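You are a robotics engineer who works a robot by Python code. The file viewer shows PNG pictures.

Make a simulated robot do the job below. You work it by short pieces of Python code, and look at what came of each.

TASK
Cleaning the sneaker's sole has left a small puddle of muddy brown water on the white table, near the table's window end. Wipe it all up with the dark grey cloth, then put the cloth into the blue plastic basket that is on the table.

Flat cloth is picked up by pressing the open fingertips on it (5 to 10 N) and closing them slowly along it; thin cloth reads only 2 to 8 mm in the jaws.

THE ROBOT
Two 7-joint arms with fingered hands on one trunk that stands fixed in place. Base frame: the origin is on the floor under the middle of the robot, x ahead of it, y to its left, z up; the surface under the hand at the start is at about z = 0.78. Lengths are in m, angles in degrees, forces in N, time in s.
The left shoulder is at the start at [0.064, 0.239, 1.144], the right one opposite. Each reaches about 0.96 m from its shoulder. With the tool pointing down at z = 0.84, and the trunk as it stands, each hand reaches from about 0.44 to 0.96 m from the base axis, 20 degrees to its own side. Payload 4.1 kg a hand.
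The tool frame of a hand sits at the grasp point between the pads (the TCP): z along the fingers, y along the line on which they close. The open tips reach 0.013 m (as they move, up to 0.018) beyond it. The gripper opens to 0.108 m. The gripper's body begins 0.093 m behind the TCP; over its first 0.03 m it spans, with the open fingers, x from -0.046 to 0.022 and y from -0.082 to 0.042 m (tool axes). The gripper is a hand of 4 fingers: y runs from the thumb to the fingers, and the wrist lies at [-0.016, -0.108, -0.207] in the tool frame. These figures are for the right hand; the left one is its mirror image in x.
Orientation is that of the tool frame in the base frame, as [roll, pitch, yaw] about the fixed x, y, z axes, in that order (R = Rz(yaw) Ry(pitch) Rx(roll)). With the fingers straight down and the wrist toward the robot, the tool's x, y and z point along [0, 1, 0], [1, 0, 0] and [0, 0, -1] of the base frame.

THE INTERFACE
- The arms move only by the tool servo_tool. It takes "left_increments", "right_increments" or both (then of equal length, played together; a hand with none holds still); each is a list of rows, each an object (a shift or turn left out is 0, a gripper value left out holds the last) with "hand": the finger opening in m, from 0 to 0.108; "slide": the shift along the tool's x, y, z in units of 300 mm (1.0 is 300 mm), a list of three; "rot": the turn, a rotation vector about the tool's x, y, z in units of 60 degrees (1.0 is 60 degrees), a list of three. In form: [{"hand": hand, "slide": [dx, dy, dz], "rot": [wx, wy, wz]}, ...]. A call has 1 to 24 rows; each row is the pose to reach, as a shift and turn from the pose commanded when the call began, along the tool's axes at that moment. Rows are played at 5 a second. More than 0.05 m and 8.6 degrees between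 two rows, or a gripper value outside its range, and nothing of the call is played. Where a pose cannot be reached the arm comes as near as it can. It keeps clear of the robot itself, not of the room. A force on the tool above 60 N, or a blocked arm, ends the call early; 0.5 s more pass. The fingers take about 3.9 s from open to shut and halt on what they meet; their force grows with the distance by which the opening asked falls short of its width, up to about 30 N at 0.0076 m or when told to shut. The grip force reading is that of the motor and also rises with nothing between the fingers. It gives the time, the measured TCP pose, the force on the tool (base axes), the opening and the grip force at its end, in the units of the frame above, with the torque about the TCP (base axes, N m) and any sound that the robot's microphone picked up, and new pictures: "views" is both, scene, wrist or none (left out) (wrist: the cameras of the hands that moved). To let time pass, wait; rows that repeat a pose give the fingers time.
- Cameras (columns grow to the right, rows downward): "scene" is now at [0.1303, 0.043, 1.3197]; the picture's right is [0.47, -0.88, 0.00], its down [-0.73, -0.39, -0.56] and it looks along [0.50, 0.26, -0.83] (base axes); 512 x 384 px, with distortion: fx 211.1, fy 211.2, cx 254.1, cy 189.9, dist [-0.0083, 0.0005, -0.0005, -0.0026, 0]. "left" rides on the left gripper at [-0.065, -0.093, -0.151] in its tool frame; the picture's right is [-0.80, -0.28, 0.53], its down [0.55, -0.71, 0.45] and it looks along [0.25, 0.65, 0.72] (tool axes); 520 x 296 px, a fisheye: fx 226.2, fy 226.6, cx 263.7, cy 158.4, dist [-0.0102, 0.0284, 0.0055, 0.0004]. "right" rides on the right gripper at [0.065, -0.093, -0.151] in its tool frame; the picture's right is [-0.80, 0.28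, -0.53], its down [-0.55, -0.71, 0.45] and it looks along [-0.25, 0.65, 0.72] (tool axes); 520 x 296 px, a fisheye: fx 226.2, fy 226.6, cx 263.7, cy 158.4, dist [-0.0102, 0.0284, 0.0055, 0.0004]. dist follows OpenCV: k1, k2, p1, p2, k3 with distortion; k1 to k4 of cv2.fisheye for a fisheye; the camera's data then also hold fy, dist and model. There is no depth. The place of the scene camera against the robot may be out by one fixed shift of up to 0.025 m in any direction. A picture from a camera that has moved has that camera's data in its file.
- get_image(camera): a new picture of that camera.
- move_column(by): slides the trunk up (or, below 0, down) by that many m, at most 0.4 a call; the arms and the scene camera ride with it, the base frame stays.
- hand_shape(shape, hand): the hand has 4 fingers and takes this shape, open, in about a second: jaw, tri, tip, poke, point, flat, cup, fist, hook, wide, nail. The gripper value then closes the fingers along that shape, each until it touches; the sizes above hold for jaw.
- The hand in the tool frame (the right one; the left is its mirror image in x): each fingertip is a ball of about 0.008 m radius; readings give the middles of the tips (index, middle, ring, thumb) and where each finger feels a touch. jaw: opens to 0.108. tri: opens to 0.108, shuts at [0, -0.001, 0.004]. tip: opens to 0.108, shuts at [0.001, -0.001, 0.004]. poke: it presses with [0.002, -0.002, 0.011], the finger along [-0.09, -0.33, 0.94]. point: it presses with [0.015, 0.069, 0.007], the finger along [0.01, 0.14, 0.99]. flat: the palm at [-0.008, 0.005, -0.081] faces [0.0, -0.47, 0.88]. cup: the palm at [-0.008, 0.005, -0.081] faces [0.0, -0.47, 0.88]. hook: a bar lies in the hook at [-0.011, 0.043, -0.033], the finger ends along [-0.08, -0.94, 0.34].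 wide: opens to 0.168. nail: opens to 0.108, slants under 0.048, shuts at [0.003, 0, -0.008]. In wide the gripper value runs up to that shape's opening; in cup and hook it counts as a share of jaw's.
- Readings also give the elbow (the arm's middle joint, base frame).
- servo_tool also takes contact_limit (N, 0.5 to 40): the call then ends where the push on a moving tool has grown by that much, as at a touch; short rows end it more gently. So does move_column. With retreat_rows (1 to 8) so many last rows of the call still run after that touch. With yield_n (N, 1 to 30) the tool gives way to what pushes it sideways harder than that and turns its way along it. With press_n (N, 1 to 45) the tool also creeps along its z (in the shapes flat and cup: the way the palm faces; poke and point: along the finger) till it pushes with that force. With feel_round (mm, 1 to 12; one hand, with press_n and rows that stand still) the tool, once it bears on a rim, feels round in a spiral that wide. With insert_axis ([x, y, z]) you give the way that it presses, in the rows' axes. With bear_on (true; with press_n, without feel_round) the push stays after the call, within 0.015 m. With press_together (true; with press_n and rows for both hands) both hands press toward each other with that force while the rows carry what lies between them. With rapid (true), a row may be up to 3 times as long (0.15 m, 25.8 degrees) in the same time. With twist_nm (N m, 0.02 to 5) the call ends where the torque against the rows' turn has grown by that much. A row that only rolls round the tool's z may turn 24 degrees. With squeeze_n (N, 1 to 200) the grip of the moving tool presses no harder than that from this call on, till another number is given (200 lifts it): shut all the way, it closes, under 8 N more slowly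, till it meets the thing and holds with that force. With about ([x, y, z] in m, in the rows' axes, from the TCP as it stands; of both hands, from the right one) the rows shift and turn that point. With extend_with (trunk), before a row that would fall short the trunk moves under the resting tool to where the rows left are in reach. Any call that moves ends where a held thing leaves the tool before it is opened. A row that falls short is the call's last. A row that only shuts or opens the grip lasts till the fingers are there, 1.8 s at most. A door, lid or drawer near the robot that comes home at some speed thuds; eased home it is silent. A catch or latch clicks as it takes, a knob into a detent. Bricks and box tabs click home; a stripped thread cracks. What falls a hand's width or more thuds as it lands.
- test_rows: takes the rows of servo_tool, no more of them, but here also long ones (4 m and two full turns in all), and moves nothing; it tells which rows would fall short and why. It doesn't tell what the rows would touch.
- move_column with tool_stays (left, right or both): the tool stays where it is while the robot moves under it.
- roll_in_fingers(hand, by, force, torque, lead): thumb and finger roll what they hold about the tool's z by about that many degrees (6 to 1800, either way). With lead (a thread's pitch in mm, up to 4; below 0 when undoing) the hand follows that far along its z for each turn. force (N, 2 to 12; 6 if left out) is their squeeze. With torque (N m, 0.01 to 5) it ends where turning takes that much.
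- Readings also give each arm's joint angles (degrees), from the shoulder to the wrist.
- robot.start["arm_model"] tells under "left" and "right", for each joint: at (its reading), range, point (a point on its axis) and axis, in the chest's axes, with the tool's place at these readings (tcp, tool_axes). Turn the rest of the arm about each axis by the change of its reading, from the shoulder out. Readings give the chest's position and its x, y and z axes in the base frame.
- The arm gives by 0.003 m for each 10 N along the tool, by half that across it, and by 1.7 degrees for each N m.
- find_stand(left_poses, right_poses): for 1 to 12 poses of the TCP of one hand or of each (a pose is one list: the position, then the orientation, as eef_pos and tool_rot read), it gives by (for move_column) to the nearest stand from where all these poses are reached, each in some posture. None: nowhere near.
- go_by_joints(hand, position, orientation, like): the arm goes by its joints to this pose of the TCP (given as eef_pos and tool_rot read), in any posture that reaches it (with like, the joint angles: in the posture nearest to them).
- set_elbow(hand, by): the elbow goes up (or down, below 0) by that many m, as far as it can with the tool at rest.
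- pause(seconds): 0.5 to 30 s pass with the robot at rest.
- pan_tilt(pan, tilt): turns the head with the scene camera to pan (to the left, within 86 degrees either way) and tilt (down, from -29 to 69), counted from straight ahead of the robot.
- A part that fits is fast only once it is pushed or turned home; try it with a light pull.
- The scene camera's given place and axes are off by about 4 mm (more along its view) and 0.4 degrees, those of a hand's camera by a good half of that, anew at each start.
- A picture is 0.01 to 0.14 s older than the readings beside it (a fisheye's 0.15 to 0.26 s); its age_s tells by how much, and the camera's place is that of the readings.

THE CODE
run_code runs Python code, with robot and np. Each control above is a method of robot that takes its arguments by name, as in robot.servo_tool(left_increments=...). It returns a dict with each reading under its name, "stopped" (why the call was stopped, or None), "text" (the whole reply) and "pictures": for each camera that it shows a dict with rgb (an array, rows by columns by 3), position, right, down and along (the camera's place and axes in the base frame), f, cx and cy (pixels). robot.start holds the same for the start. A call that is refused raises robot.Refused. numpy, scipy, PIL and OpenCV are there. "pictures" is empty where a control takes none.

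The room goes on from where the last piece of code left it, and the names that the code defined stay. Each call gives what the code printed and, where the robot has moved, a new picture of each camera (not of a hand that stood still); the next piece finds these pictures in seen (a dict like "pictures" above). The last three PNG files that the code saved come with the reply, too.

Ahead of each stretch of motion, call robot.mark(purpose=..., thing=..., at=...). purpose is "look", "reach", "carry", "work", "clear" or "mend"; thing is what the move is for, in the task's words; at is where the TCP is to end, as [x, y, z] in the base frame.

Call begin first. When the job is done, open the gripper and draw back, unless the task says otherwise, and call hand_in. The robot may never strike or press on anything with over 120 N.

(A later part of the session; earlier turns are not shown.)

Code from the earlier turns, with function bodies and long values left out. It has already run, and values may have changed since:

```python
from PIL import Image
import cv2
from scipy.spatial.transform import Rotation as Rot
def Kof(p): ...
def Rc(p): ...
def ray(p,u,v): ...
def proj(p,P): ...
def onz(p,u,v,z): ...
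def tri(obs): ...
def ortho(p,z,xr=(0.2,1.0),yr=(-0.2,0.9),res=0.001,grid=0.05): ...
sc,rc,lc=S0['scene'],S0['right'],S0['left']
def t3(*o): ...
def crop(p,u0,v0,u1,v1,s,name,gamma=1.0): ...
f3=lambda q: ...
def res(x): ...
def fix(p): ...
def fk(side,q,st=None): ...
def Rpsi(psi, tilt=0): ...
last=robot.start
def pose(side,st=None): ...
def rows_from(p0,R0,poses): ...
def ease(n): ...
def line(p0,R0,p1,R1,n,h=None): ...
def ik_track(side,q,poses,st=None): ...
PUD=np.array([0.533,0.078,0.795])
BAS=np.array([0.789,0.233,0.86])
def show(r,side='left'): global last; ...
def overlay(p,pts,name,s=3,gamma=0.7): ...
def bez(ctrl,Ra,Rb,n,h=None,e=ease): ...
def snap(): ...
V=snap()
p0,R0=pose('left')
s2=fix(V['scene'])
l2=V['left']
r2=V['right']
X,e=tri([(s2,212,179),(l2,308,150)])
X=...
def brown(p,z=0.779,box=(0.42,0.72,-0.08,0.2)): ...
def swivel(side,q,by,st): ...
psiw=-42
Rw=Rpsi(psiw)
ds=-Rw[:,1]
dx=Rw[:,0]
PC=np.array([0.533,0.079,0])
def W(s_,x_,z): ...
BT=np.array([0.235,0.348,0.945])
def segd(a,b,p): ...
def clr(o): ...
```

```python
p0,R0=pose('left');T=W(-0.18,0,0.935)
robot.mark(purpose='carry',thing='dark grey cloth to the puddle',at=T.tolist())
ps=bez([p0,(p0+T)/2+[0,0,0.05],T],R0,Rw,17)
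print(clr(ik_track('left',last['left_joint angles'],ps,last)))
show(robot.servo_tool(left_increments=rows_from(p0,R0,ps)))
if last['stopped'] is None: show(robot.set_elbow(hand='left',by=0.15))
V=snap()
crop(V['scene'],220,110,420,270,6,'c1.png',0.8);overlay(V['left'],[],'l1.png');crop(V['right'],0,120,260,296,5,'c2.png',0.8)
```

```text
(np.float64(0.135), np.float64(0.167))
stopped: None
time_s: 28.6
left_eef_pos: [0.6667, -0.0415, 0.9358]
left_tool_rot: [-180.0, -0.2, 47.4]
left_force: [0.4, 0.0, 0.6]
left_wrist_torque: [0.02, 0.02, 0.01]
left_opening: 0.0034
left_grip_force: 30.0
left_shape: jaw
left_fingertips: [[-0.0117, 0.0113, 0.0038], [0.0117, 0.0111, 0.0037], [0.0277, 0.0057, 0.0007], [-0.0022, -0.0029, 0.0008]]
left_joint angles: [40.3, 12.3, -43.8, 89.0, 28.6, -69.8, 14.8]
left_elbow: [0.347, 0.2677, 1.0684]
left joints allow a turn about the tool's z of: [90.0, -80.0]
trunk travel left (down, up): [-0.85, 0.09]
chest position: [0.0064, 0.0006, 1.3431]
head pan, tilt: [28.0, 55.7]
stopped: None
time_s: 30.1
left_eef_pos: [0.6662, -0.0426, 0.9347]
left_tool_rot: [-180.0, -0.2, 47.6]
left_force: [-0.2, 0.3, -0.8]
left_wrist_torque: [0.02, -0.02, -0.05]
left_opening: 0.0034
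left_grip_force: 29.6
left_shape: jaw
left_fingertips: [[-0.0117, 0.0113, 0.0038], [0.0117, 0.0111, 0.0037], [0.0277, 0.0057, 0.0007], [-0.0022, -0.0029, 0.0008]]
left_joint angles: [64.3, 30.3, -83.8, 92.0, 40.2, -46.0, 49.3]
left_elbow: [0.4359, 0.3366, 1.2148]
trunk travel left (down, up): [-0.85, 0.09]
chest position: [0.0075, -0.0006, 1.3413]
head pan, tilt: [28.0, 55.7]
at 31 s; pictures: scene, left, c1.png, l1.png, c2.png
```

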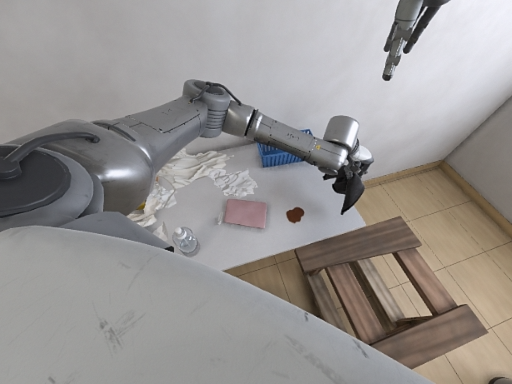

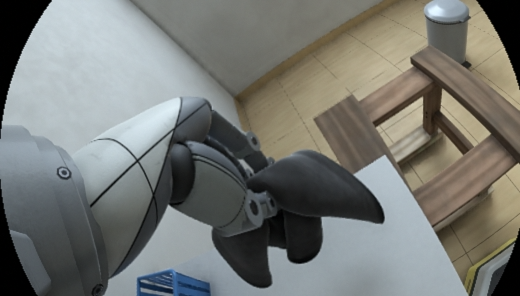

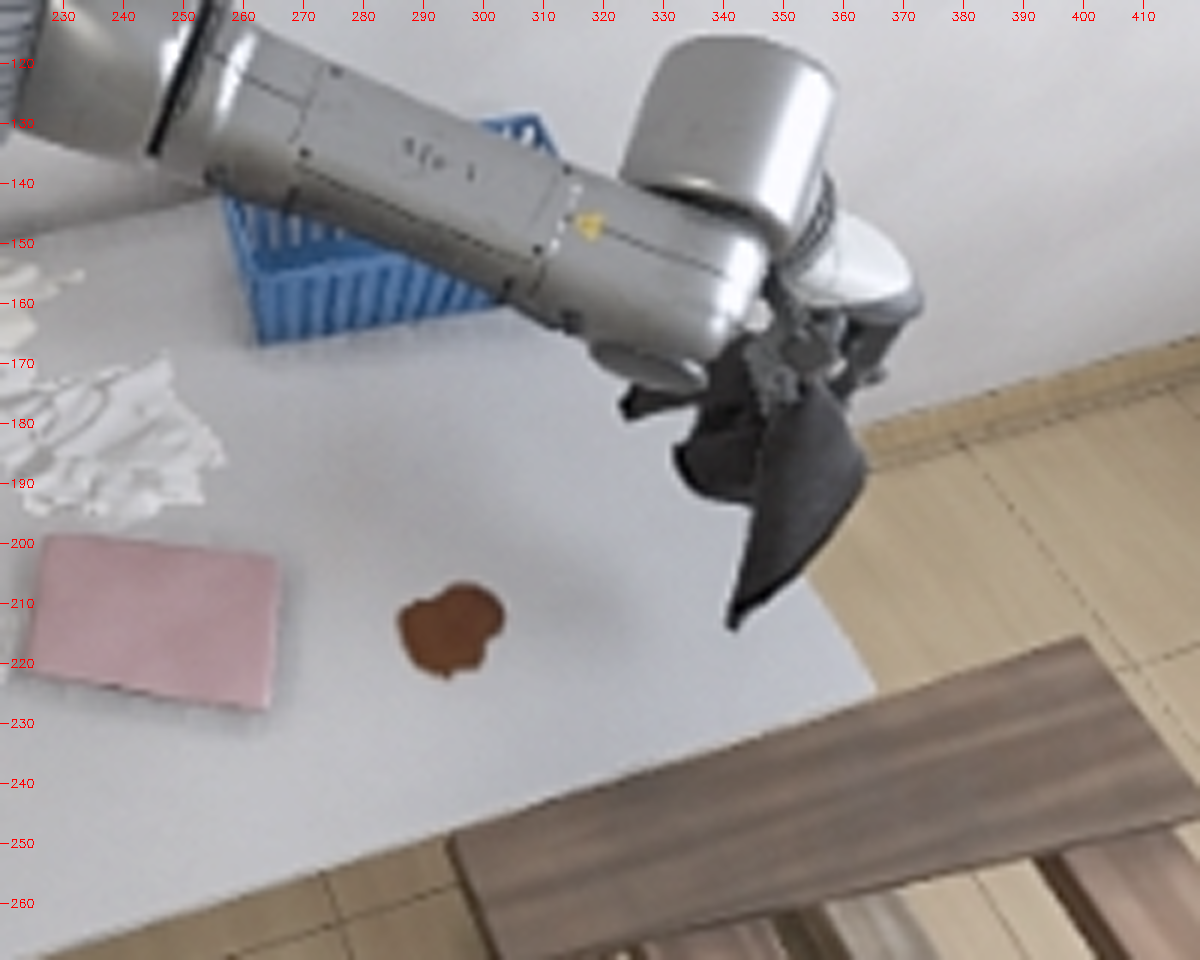

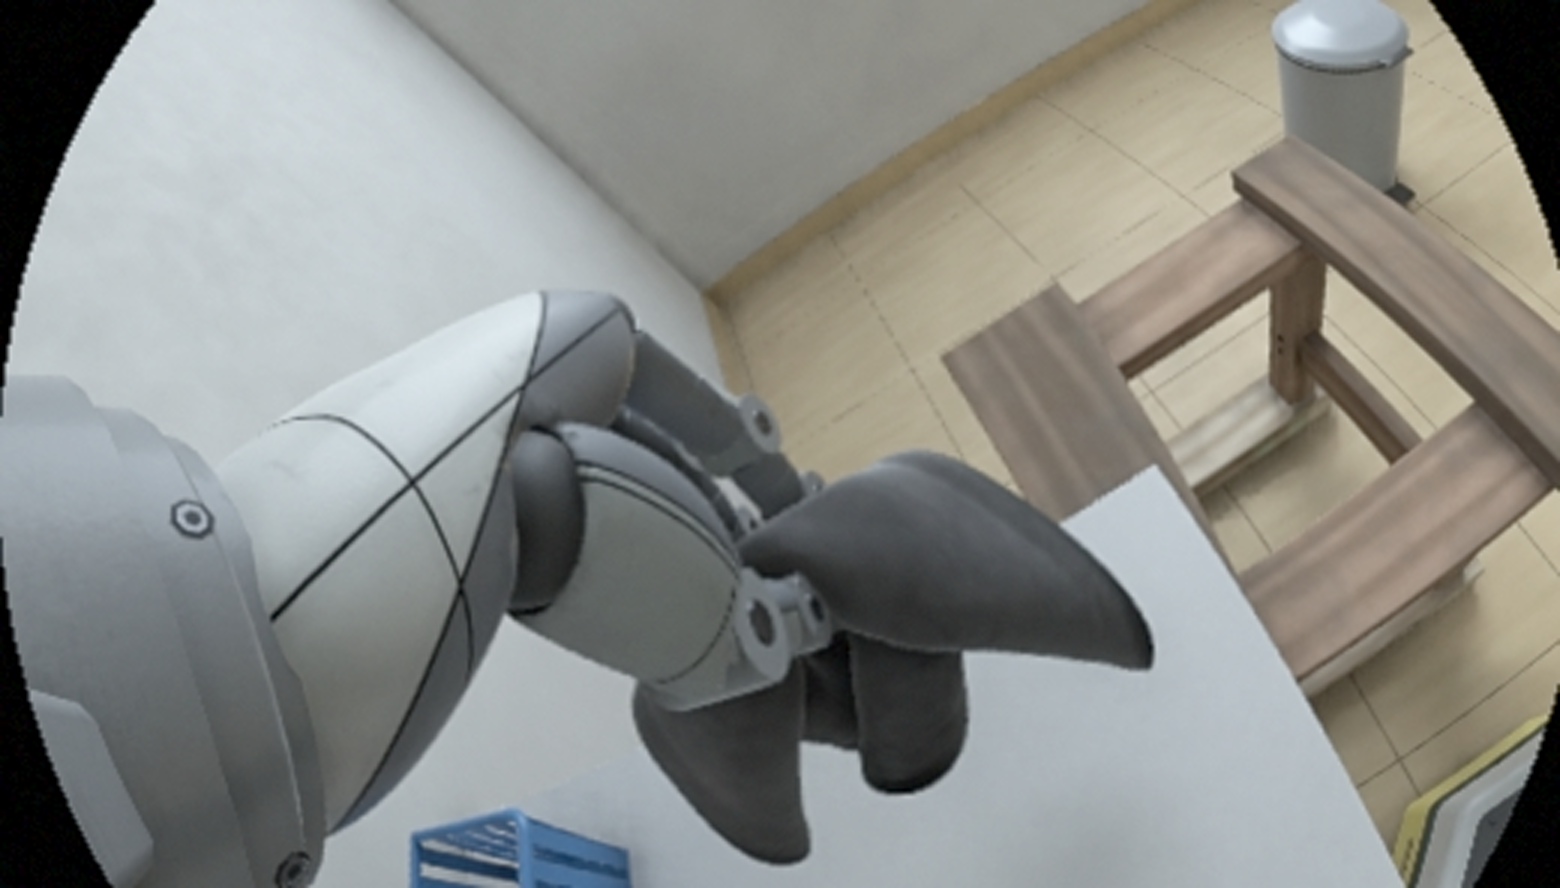

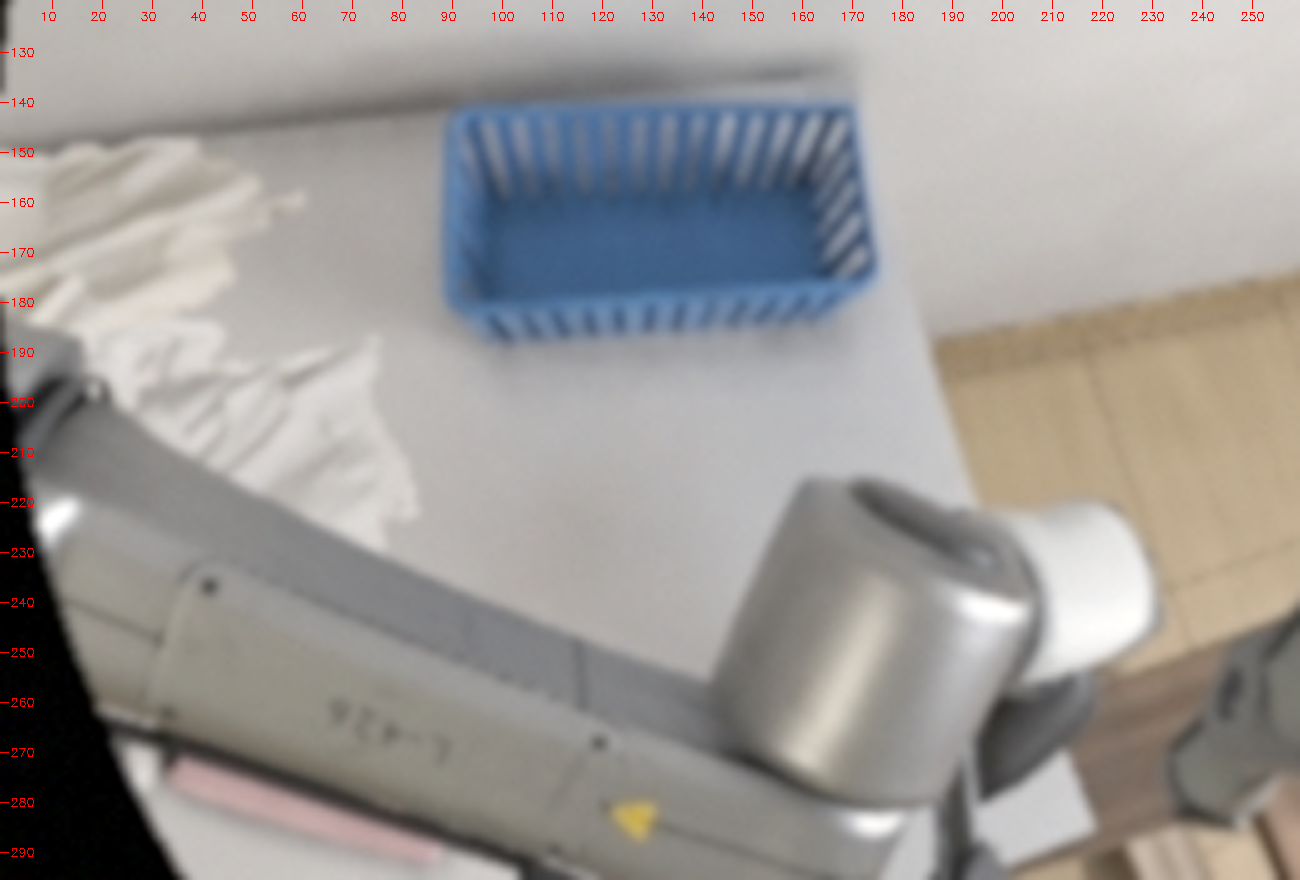

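```python
p0,R0=pose('left');s3=fix(V['scene']);l3=V['left']
for a,b in [((341.5,214),(383,222)),((323.5,178),(265,286)),((333,187),(300,263))]:
    X,e=tri([(s3,*a),(l3,*b)]);print(X,e,(R0.T@(X-p0)).round(3))
T=W(-0.06,-0.006,0.812)
robot.mark(purpose='work',thing='puddle of muddy brown water',at=W(0.06,-0.006,0.80).tolist())
ps=bez([p0,W(-0.172,0,0.88),W(-0.125,-0.003,0.83),T],R0,Rw,12)
show(robot.servo_tool(left_increments=rows_from(p0,R0,ps)))
V=snap()
crop(V['scene'],220,130,420,290,6,'c1.png',0.8);overlay(V['left'],[],'l1.png');crop(V['right'],0,120,260,296,5,'c2.png',0.8)
```

```text
[ 0.5861 -0.0741  0.8276] [0.0009, 0.0009] [-0.078 -0.038  0.107]
[0.6626 0.0331 0.8866] [0.0004, 0.0004] [ 0.053 -0.054  0.048]
[ 0.6329 -0.0069  0.8964] [0.002, 0.002] [ 0.004 -0.049  0.038]
stopped: None
time_s: 34.4
left_eef_pos: [0.5731, 0.0342, 0.8122]
left_tool_rot: [-179.9, -0.1, 48.0]
left_force: [0.2, -0.2, 0.3]
left_wrist_torque: [0.03, -0.01, -0.01]
left_opening: 0.0034
left_grip_force: 30.2
left_shape: jaw
left_fingertips: [[-0.0117, 0.0113, 0.0038], [0.0117, 0.0111, 0.0037], [0.0277, 0.0057, 0.0007], [-0.0022, -0.0029, 0.0008]]
left_joint angles: [45.1, 36.1, -84.6, 97.2, 18.9, -41.7, 53.8]
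left_elbow: [0.3502, 0.4036, 1.1295]
left joints allow a turn about the tool's z of: [50.0, -130.0]
trunk travel left (down, up): [-0.85, 0.09]
chest position: [0.006, 0.0007, 1.3432]
head pan, tilt: [28.0, 55.7]
at 34 s; pictures: scene, left, c1.png, l1.png, c2.png
```

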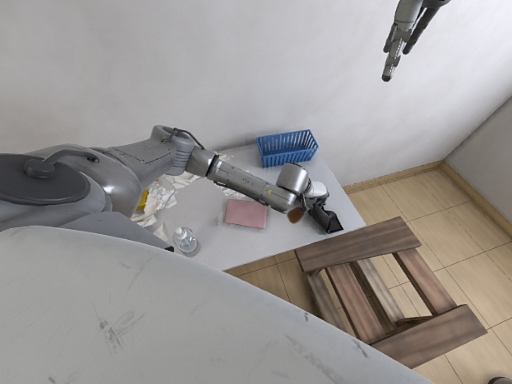

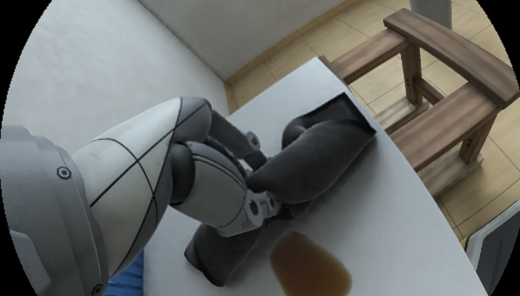

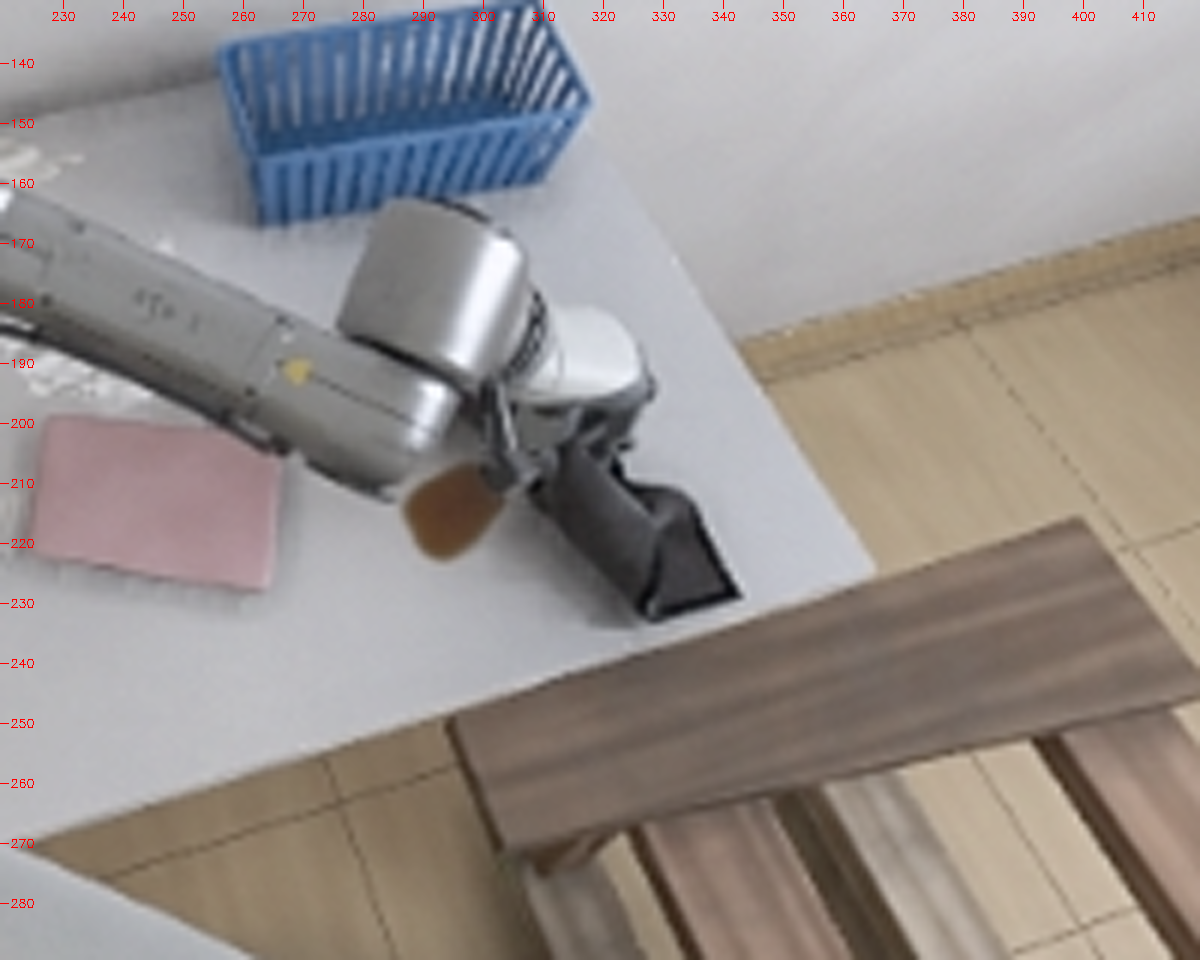

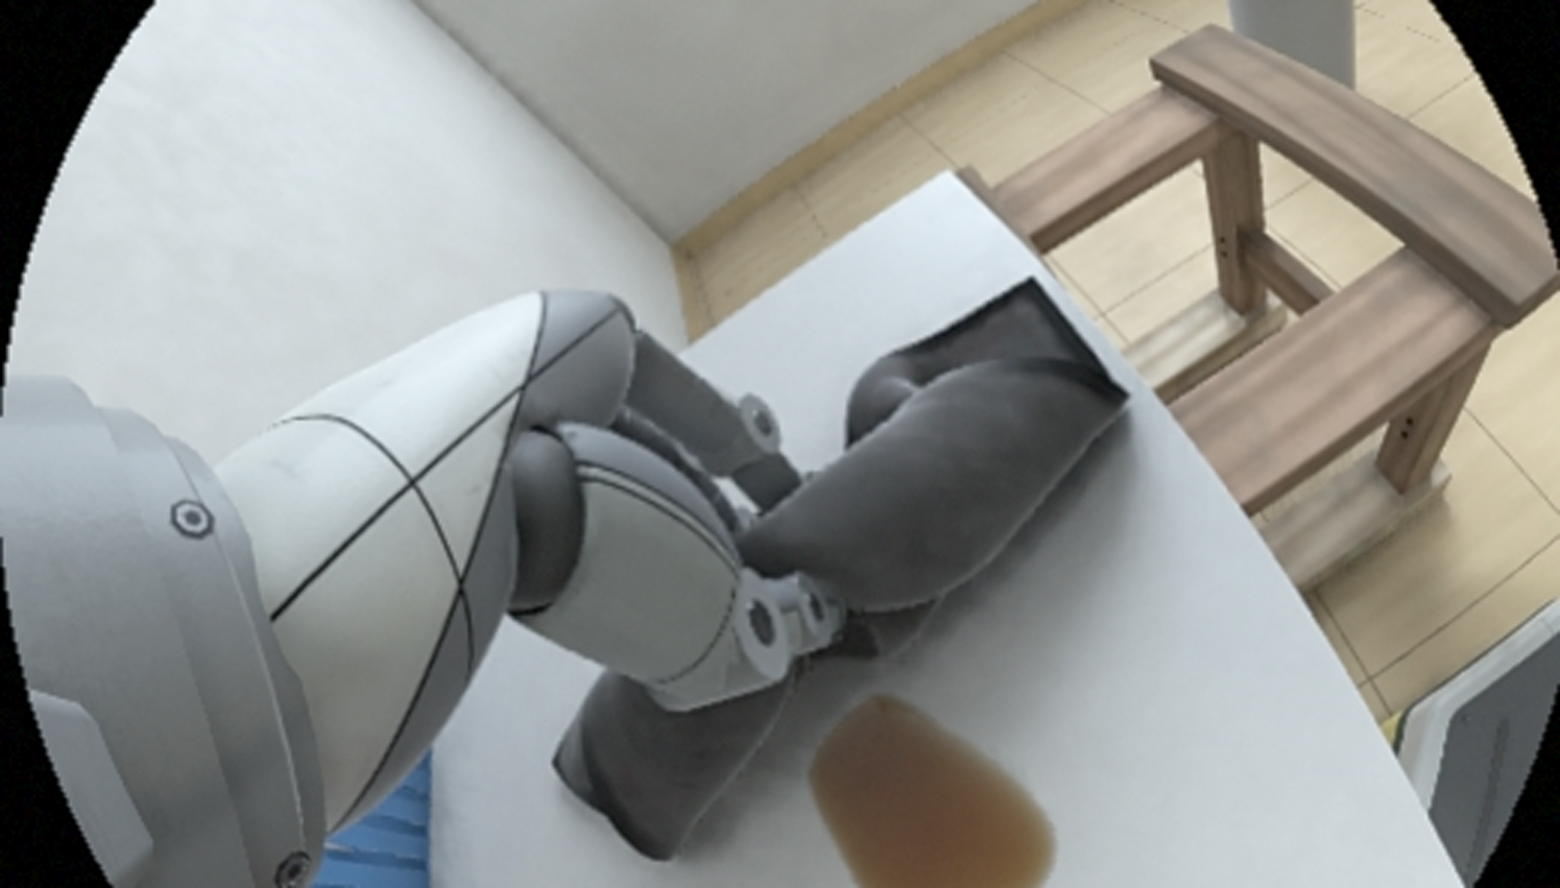

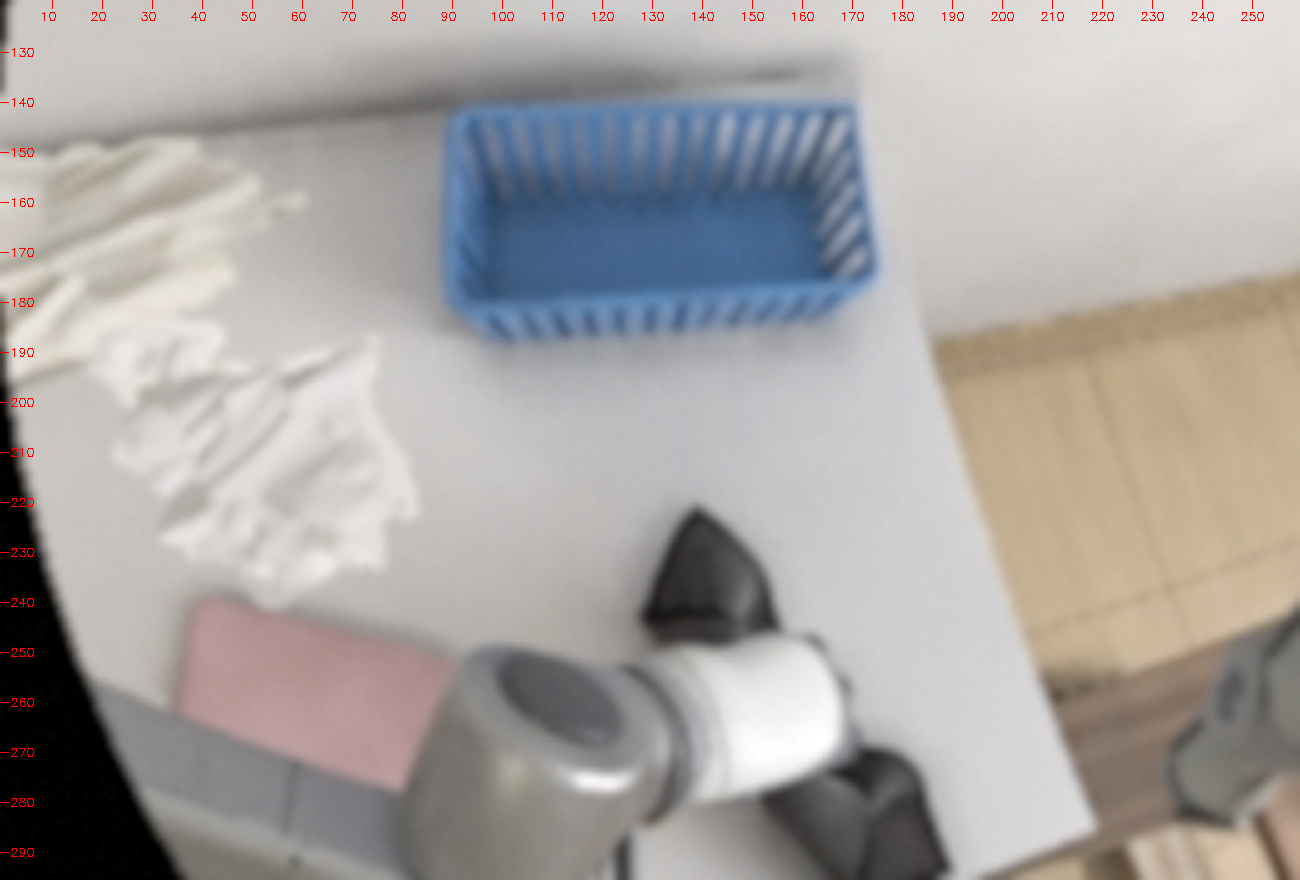

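```python
p0,R0=pose('left')
def sx(P): d=np.array(P)-PC;return round(float(d@ds),4),round(float(d@dx),4)
print(sx(p0))
zs=p0[2]-0.006
ss=np.r_[[-0.058,-0.056,-0.054,-0.051],np.linspace(-0.051,0.062,21)[1:]]
ps=[(W(a,-0.006,zs),Rw,None) for a in ss]
print(clr(ik_track('left',last['left_joint angles'],ps[::4],last)))
show(robot.servo_tool(left_increments=rows_from(p0,R0,ps),press_n=4))
def look():
    global V
    V=snap()
    crop(V['scene'],220,130,420,290,6,'c1.png',0.8);overlay(V['left'],[],'l1.png');crop(V['right'],0,120,260,296,5,'c2.png',0.8)
look()
```

```text
(-0.0598, -0.0065)
(np.float64(0.156), np.float64(0.319))
stopped: None
time_s: 39.7
left_eef_pos: [0.4825, 0.1155, 0.7996]
left_tool_rot: [179.8, -0.1, 47.9]
left_force: [0.9, -0.5, 5.0]
left_wrist_torque: [-0.1, -0.01, 0.0]
left_opening: 0.0034
left_grip_force: 29.8
left_shape: jaw
left_fingertips: [[-0.0117, 0.0113, 0.0038], [0.0117, 0.0111, 0.0037], [0.0277, 0.0057, 0.0007], [-0.0022, -0.0029, 0.0008]]
left_joint angles: [32.1, 48.2, -82.4, 110.4, 7.1, -41.3, 55.1]
left_elbow: [0.2673, 0.4857, 1.1215]
left joints allow a turn about the tool's z of: [320.0, -120.0]
trunk travel left (down, up): [-0.85, 0.09]
chest position: [0.0053, 0.0007, 1.3433]
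head pan, tilt: [28.0, 55.7]
at 40 s; pictures: scene, left, c1.png, l1.png, c2.png
```

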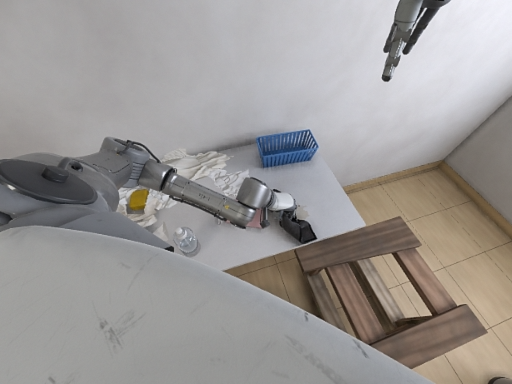

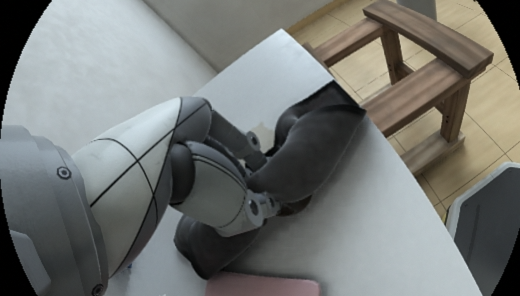

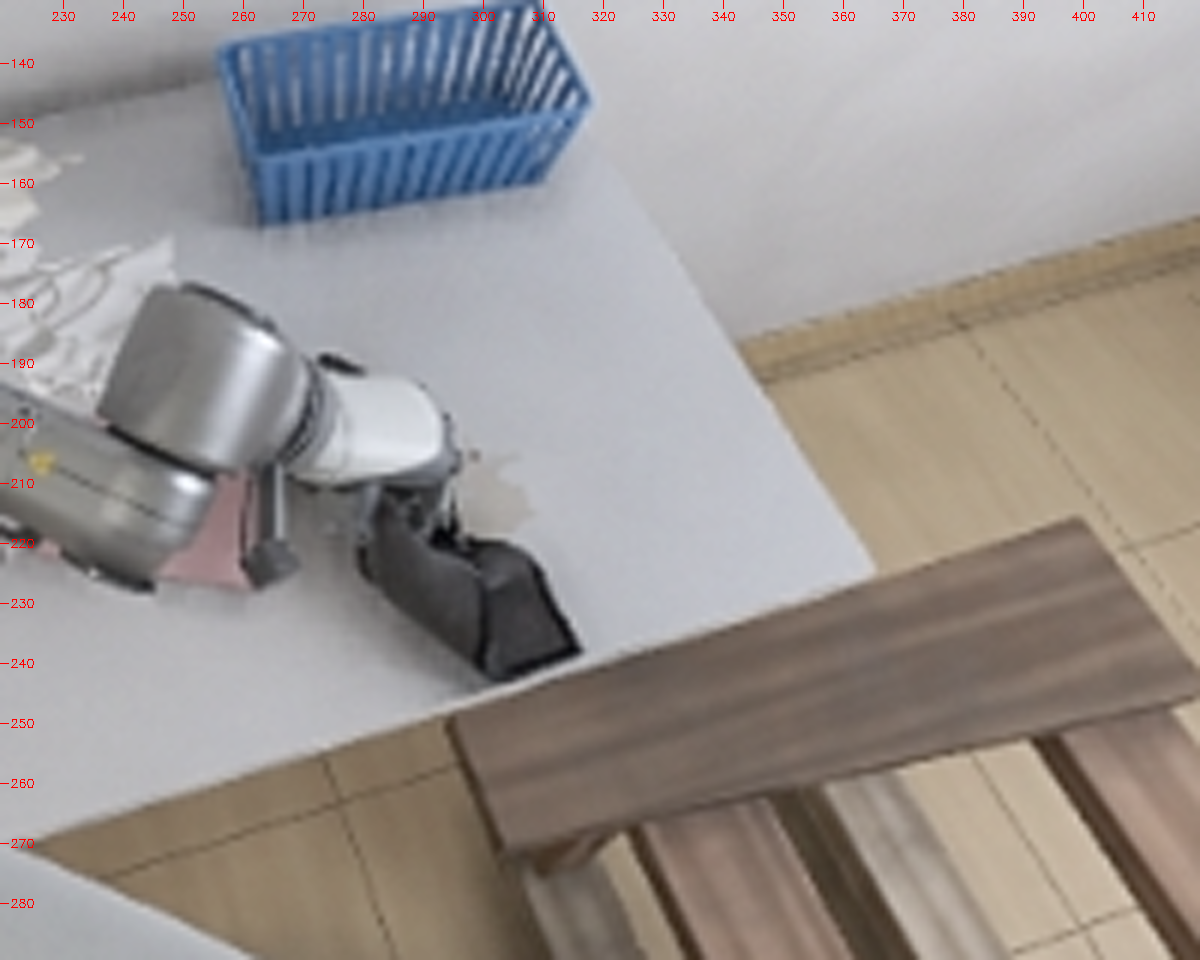

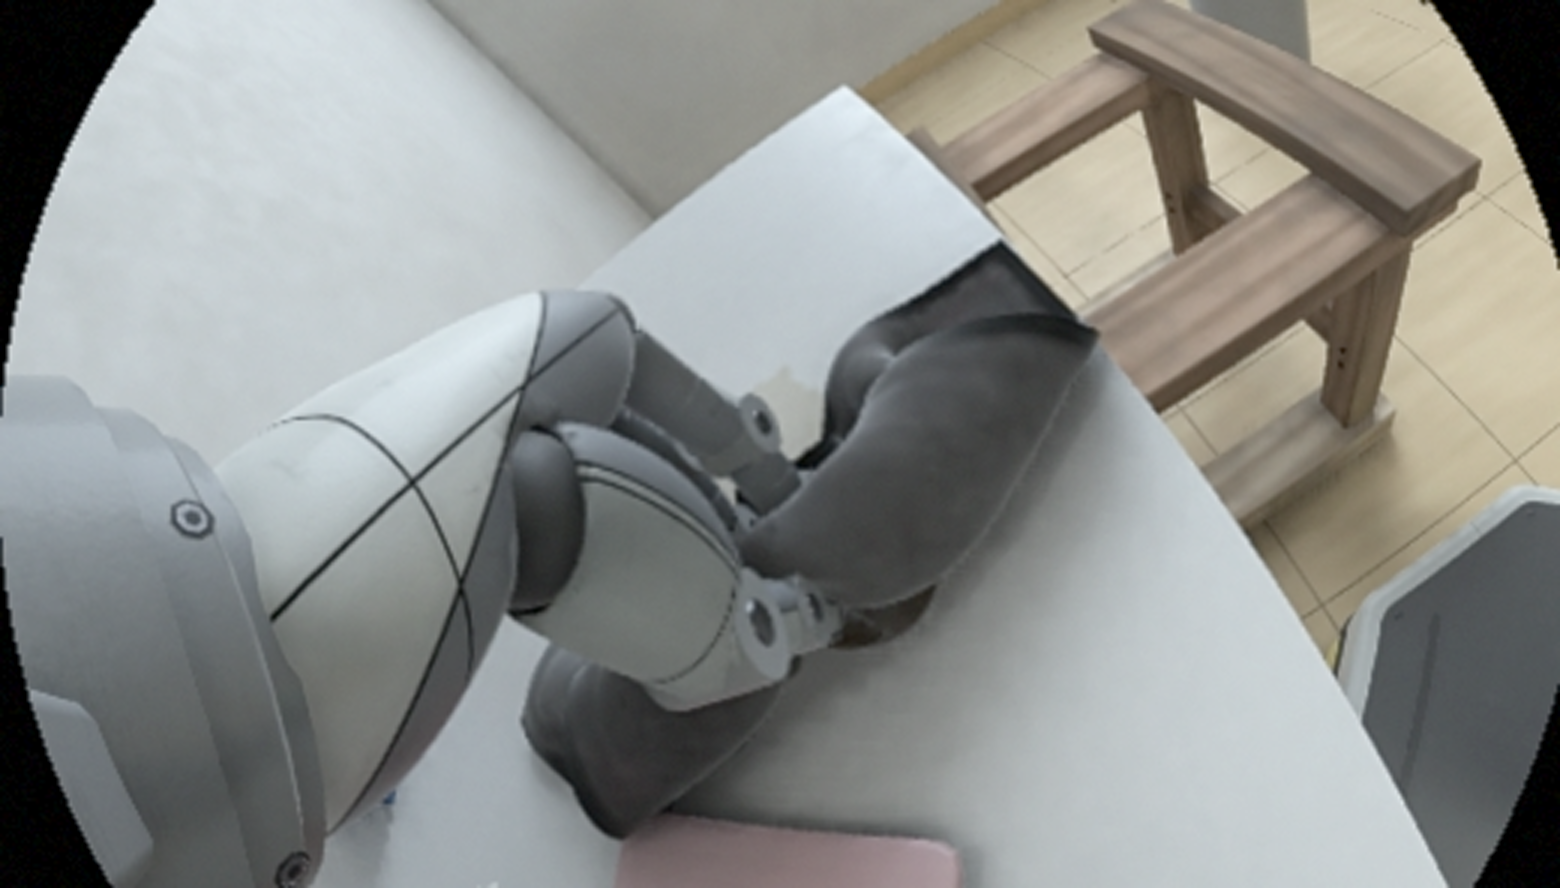

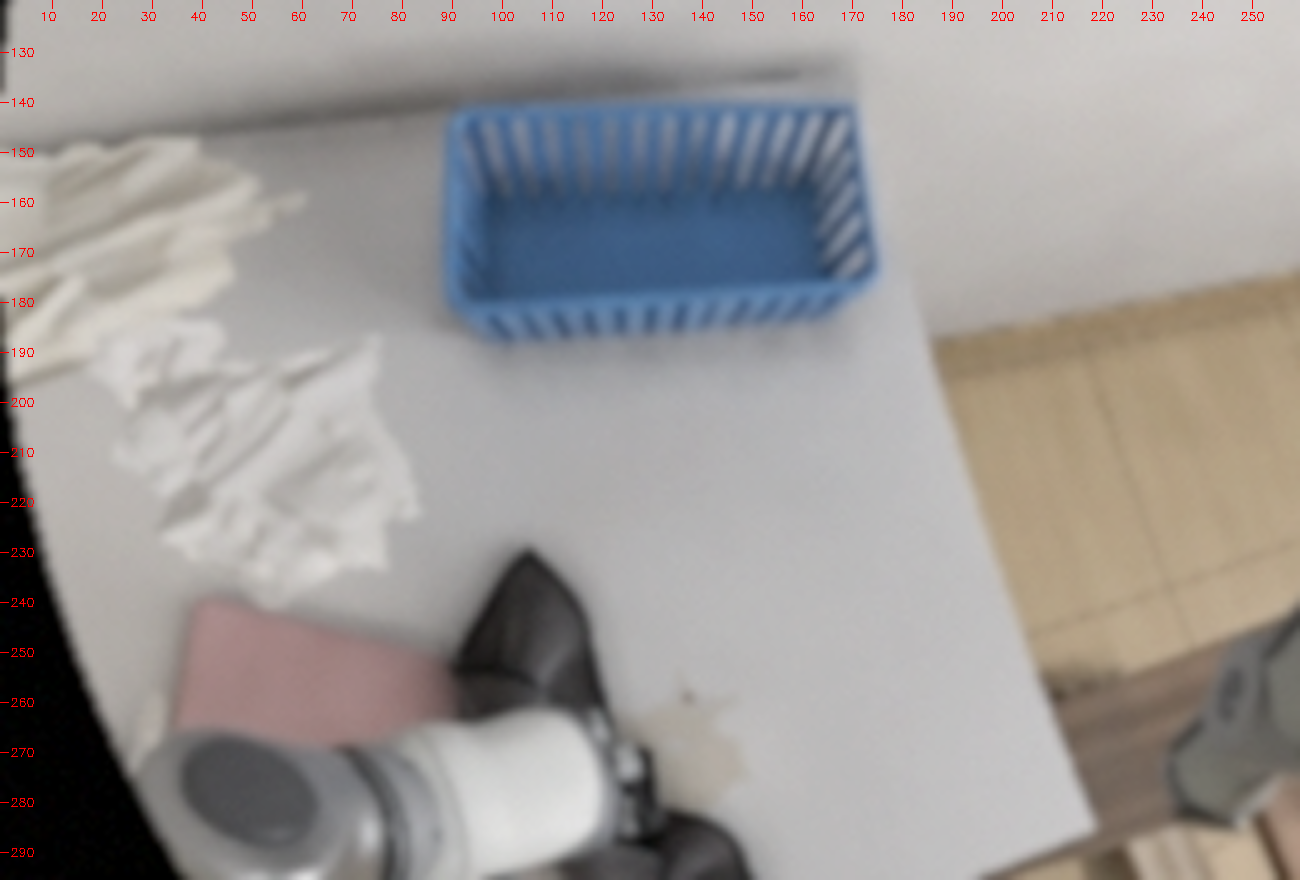

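```python
def smap(p,res=0.0006,half=0.15):
    # picture: right = -s (away along the stroke), up = +x of the tool
    a=np.arange(half,-half,-res);X,S=np.meshgrid(a,a,indexing='ij')
    P=PC+S.ravel()[:,None]*ds+X.ravel()[:,None]*dx+[0,0,0.779]
    uv=proj(p,P).reshape(X.shape+(2,)).astype(np.float32)
    im=cv2.remap(np.ascontiguousarray(p['rgb']),uv[...,0],uv[...,1],cv2.INTER_CUBIC)
    f=cv2.GaussianBlur(im.astype(np.float32),(0,0),2);d=(f[...,0]-f[...,2])/(f.mean(2)+5)
    m=f.mean(2)>120;d=d-np.median(d[m]) if m.any() else d
    e=np.clip(100+d*1200,0,255).astype(np.uint8);e=np.dstack([e]*3);e[~m]=im[~m]//2
    out=[]
    for o in (im,e):
        o=o.copy()
        for g in np.arange(-0.1,0.11,0.05):
            k=int((half-g)/res)
            for g2 in np.arange(-0.1,0.11,0.05): cv2.drawMarker(o,(k,int((half-g2)/res)),(0,200,0),0,7,1)
            cv2.putText(o,f's{g:+.2f}',(k-22,12),0,0.4,(255,0,0),1);cv2.putText(o,f'x{g:+.2f}',(0,k+4),0,0.4,(255,0,0),1)
        out.append(o)
    return np.vstack(out)
def maps(V): Image.fromarray(np.hstack([smap(fix(V['scene'])),smap(V['right']),smap(V['left'])])).save('m.png')
maps(V)
Image.fromarray(np.hstack([smap(s2),smap(r2),smap(l2)])).save('m0.png')
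```

```text
at 40 s; pictures: m.png, m0.png
```

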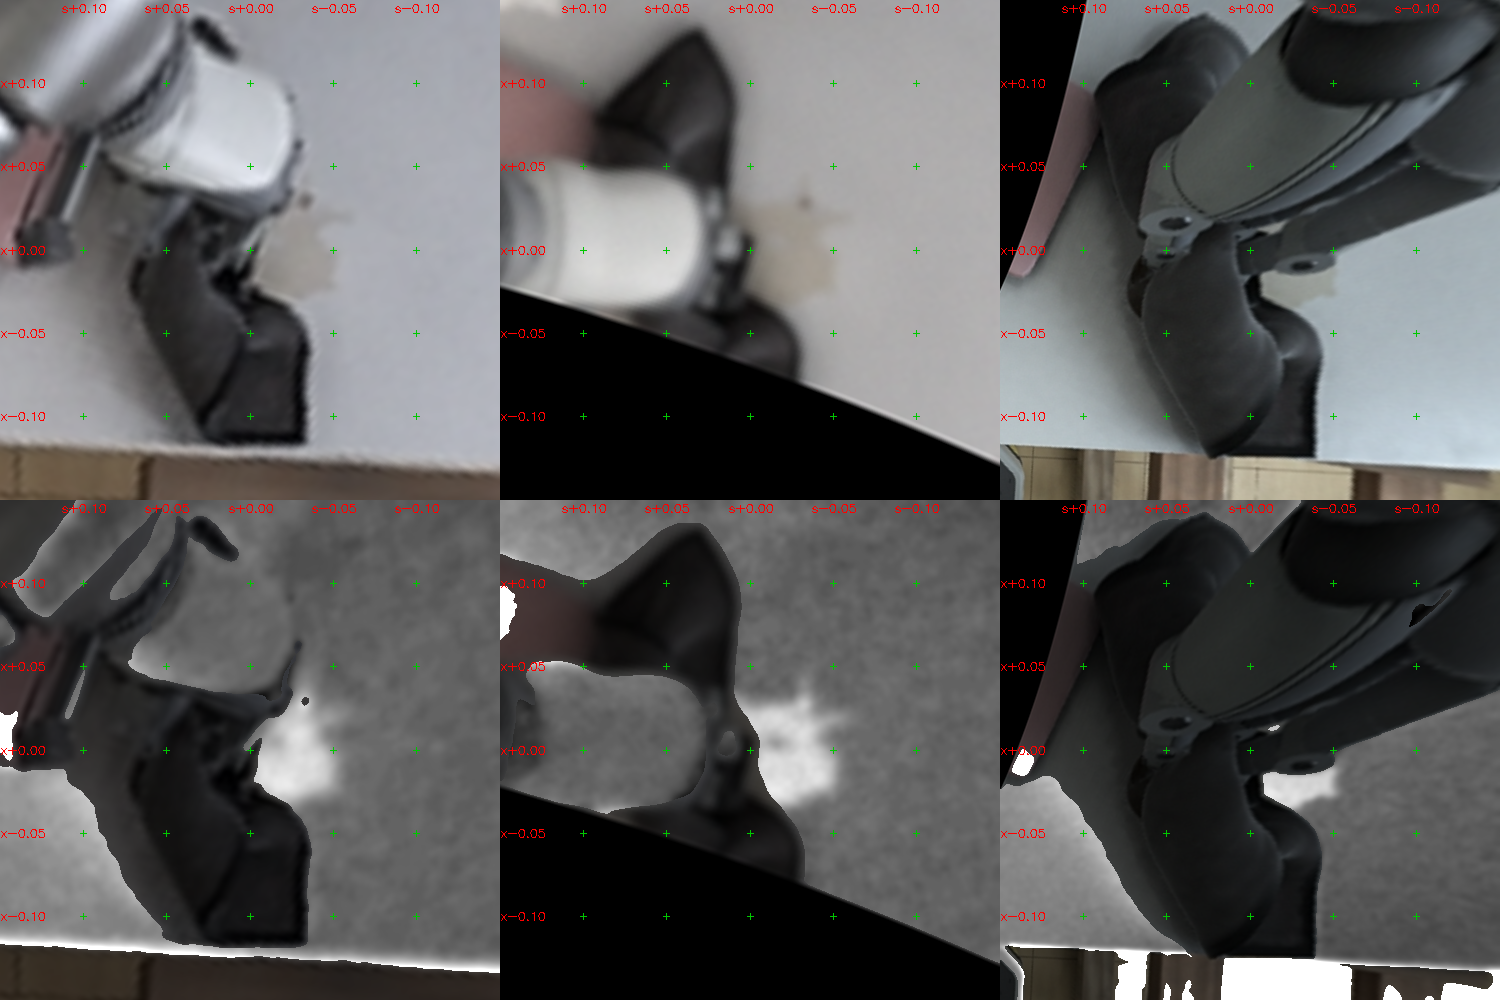

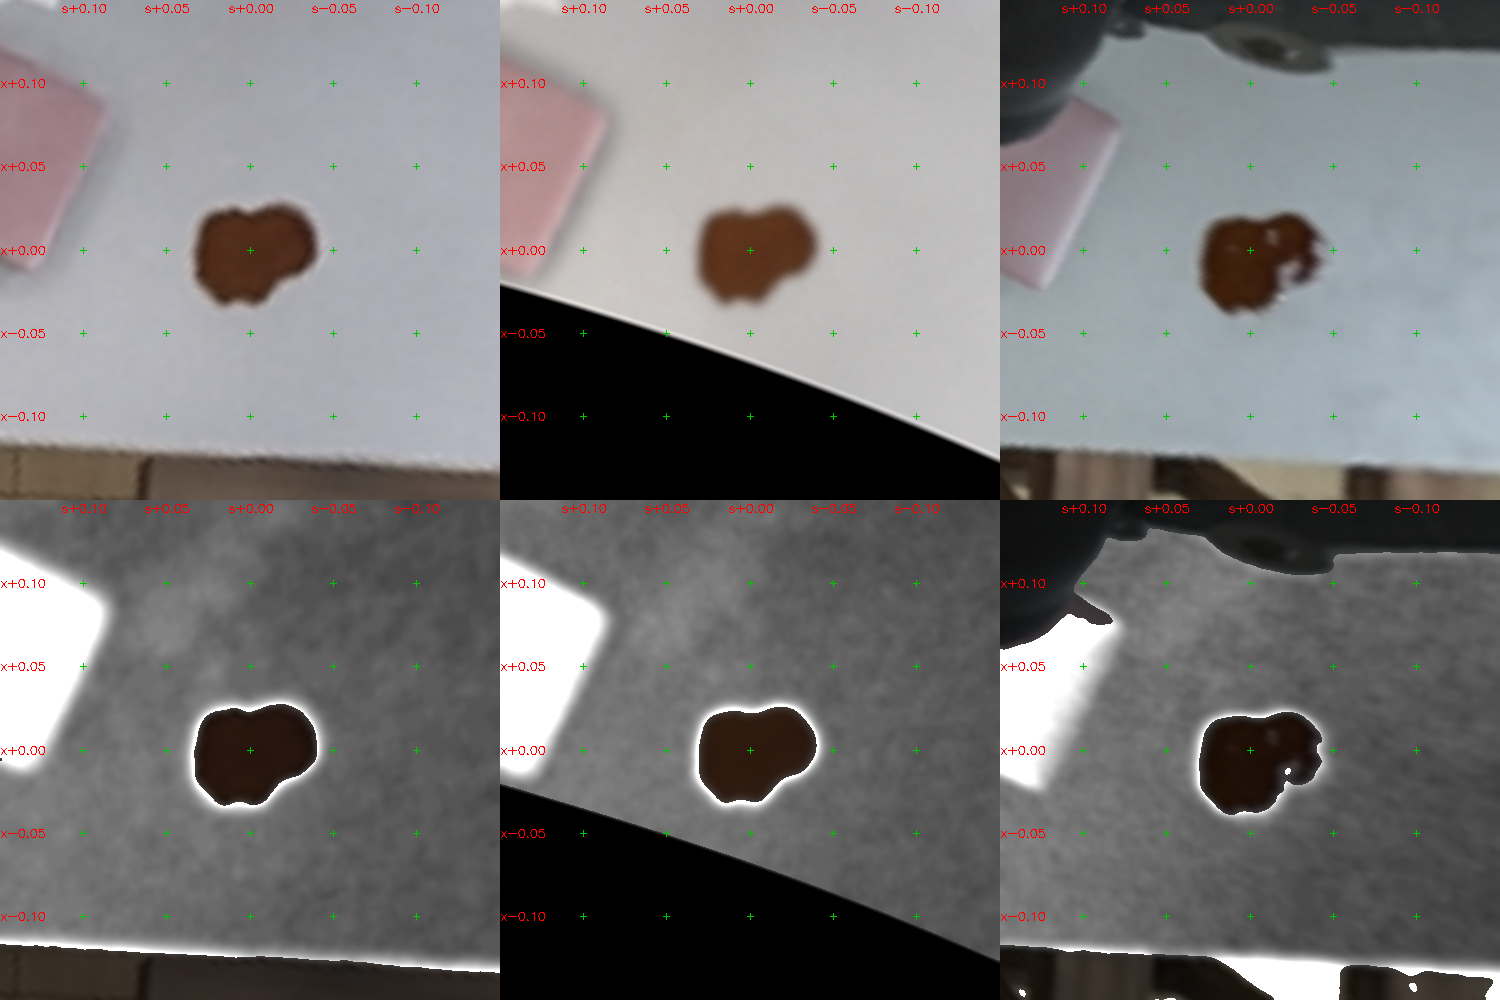

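```python
from scipy.interpolate import PchipInterpolator
def stroke(way,n,press=5):
    p0,R0=pose('left');way=np.array([sx(p0)]+list(way),float)
    L=np.r_[0,np.cumsum(np.linalg.norm(np.diff(way,axis=0),axis=1))]
    f=PchipInterpolator(L/L[-1],way);pts=f(np.arange(1,n+1)/n)
    ps=[(W(a,b,p0[2]),Rw,None) for a,b in pts]
    show(robot.servo_tool(left_increments=rows_from(p0,Rw,ps),press_n=press));print(sx(pose('left')[0]))
stroke([(0.03,0.008),(-0.03,0.015),(-0.10,0.015)],24)
look();maps(V)
```

```text
stopped: None
time_s: 45.0
left_eef_pos: [0.6183, 0.0241, 0.8007]
left_tool_rot: [179.9, 0.1, 48.4]
left_force: [-2.1, 1.5, 4.4]
left_wrist_torque: [-0.03, 0.03, -0.02]
left_opening: 0.0034
left_grip_force: 29.6
left_shape: jaw
left_fingertips: [[-0.0122, 0.0116, 0.0048], [0.0117, 0.0111, 0.0037], [0.0277, 0.0057, 0.0007], [-0.0022, -0.0029, 0.0008]]
left_joint angles: [46.9, 31.5, -83.0, 87.0, 24.9, -37.5, 48.2]
left_elbow: [0.3634, 0.3746, 1.1256]
left joints allow a turn about the tool's z of: [30.0, -140.0]
trunk travel left (down, up): [-0.85, 0.09]
chest position: [0.0058, -0.0, 1.3443]
head pan, tilt: [28.0, 55.7]
(-0.1001, 0.0163)
at 45 s; pictures: scene, left, l1.png, c2.png, m.png
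```

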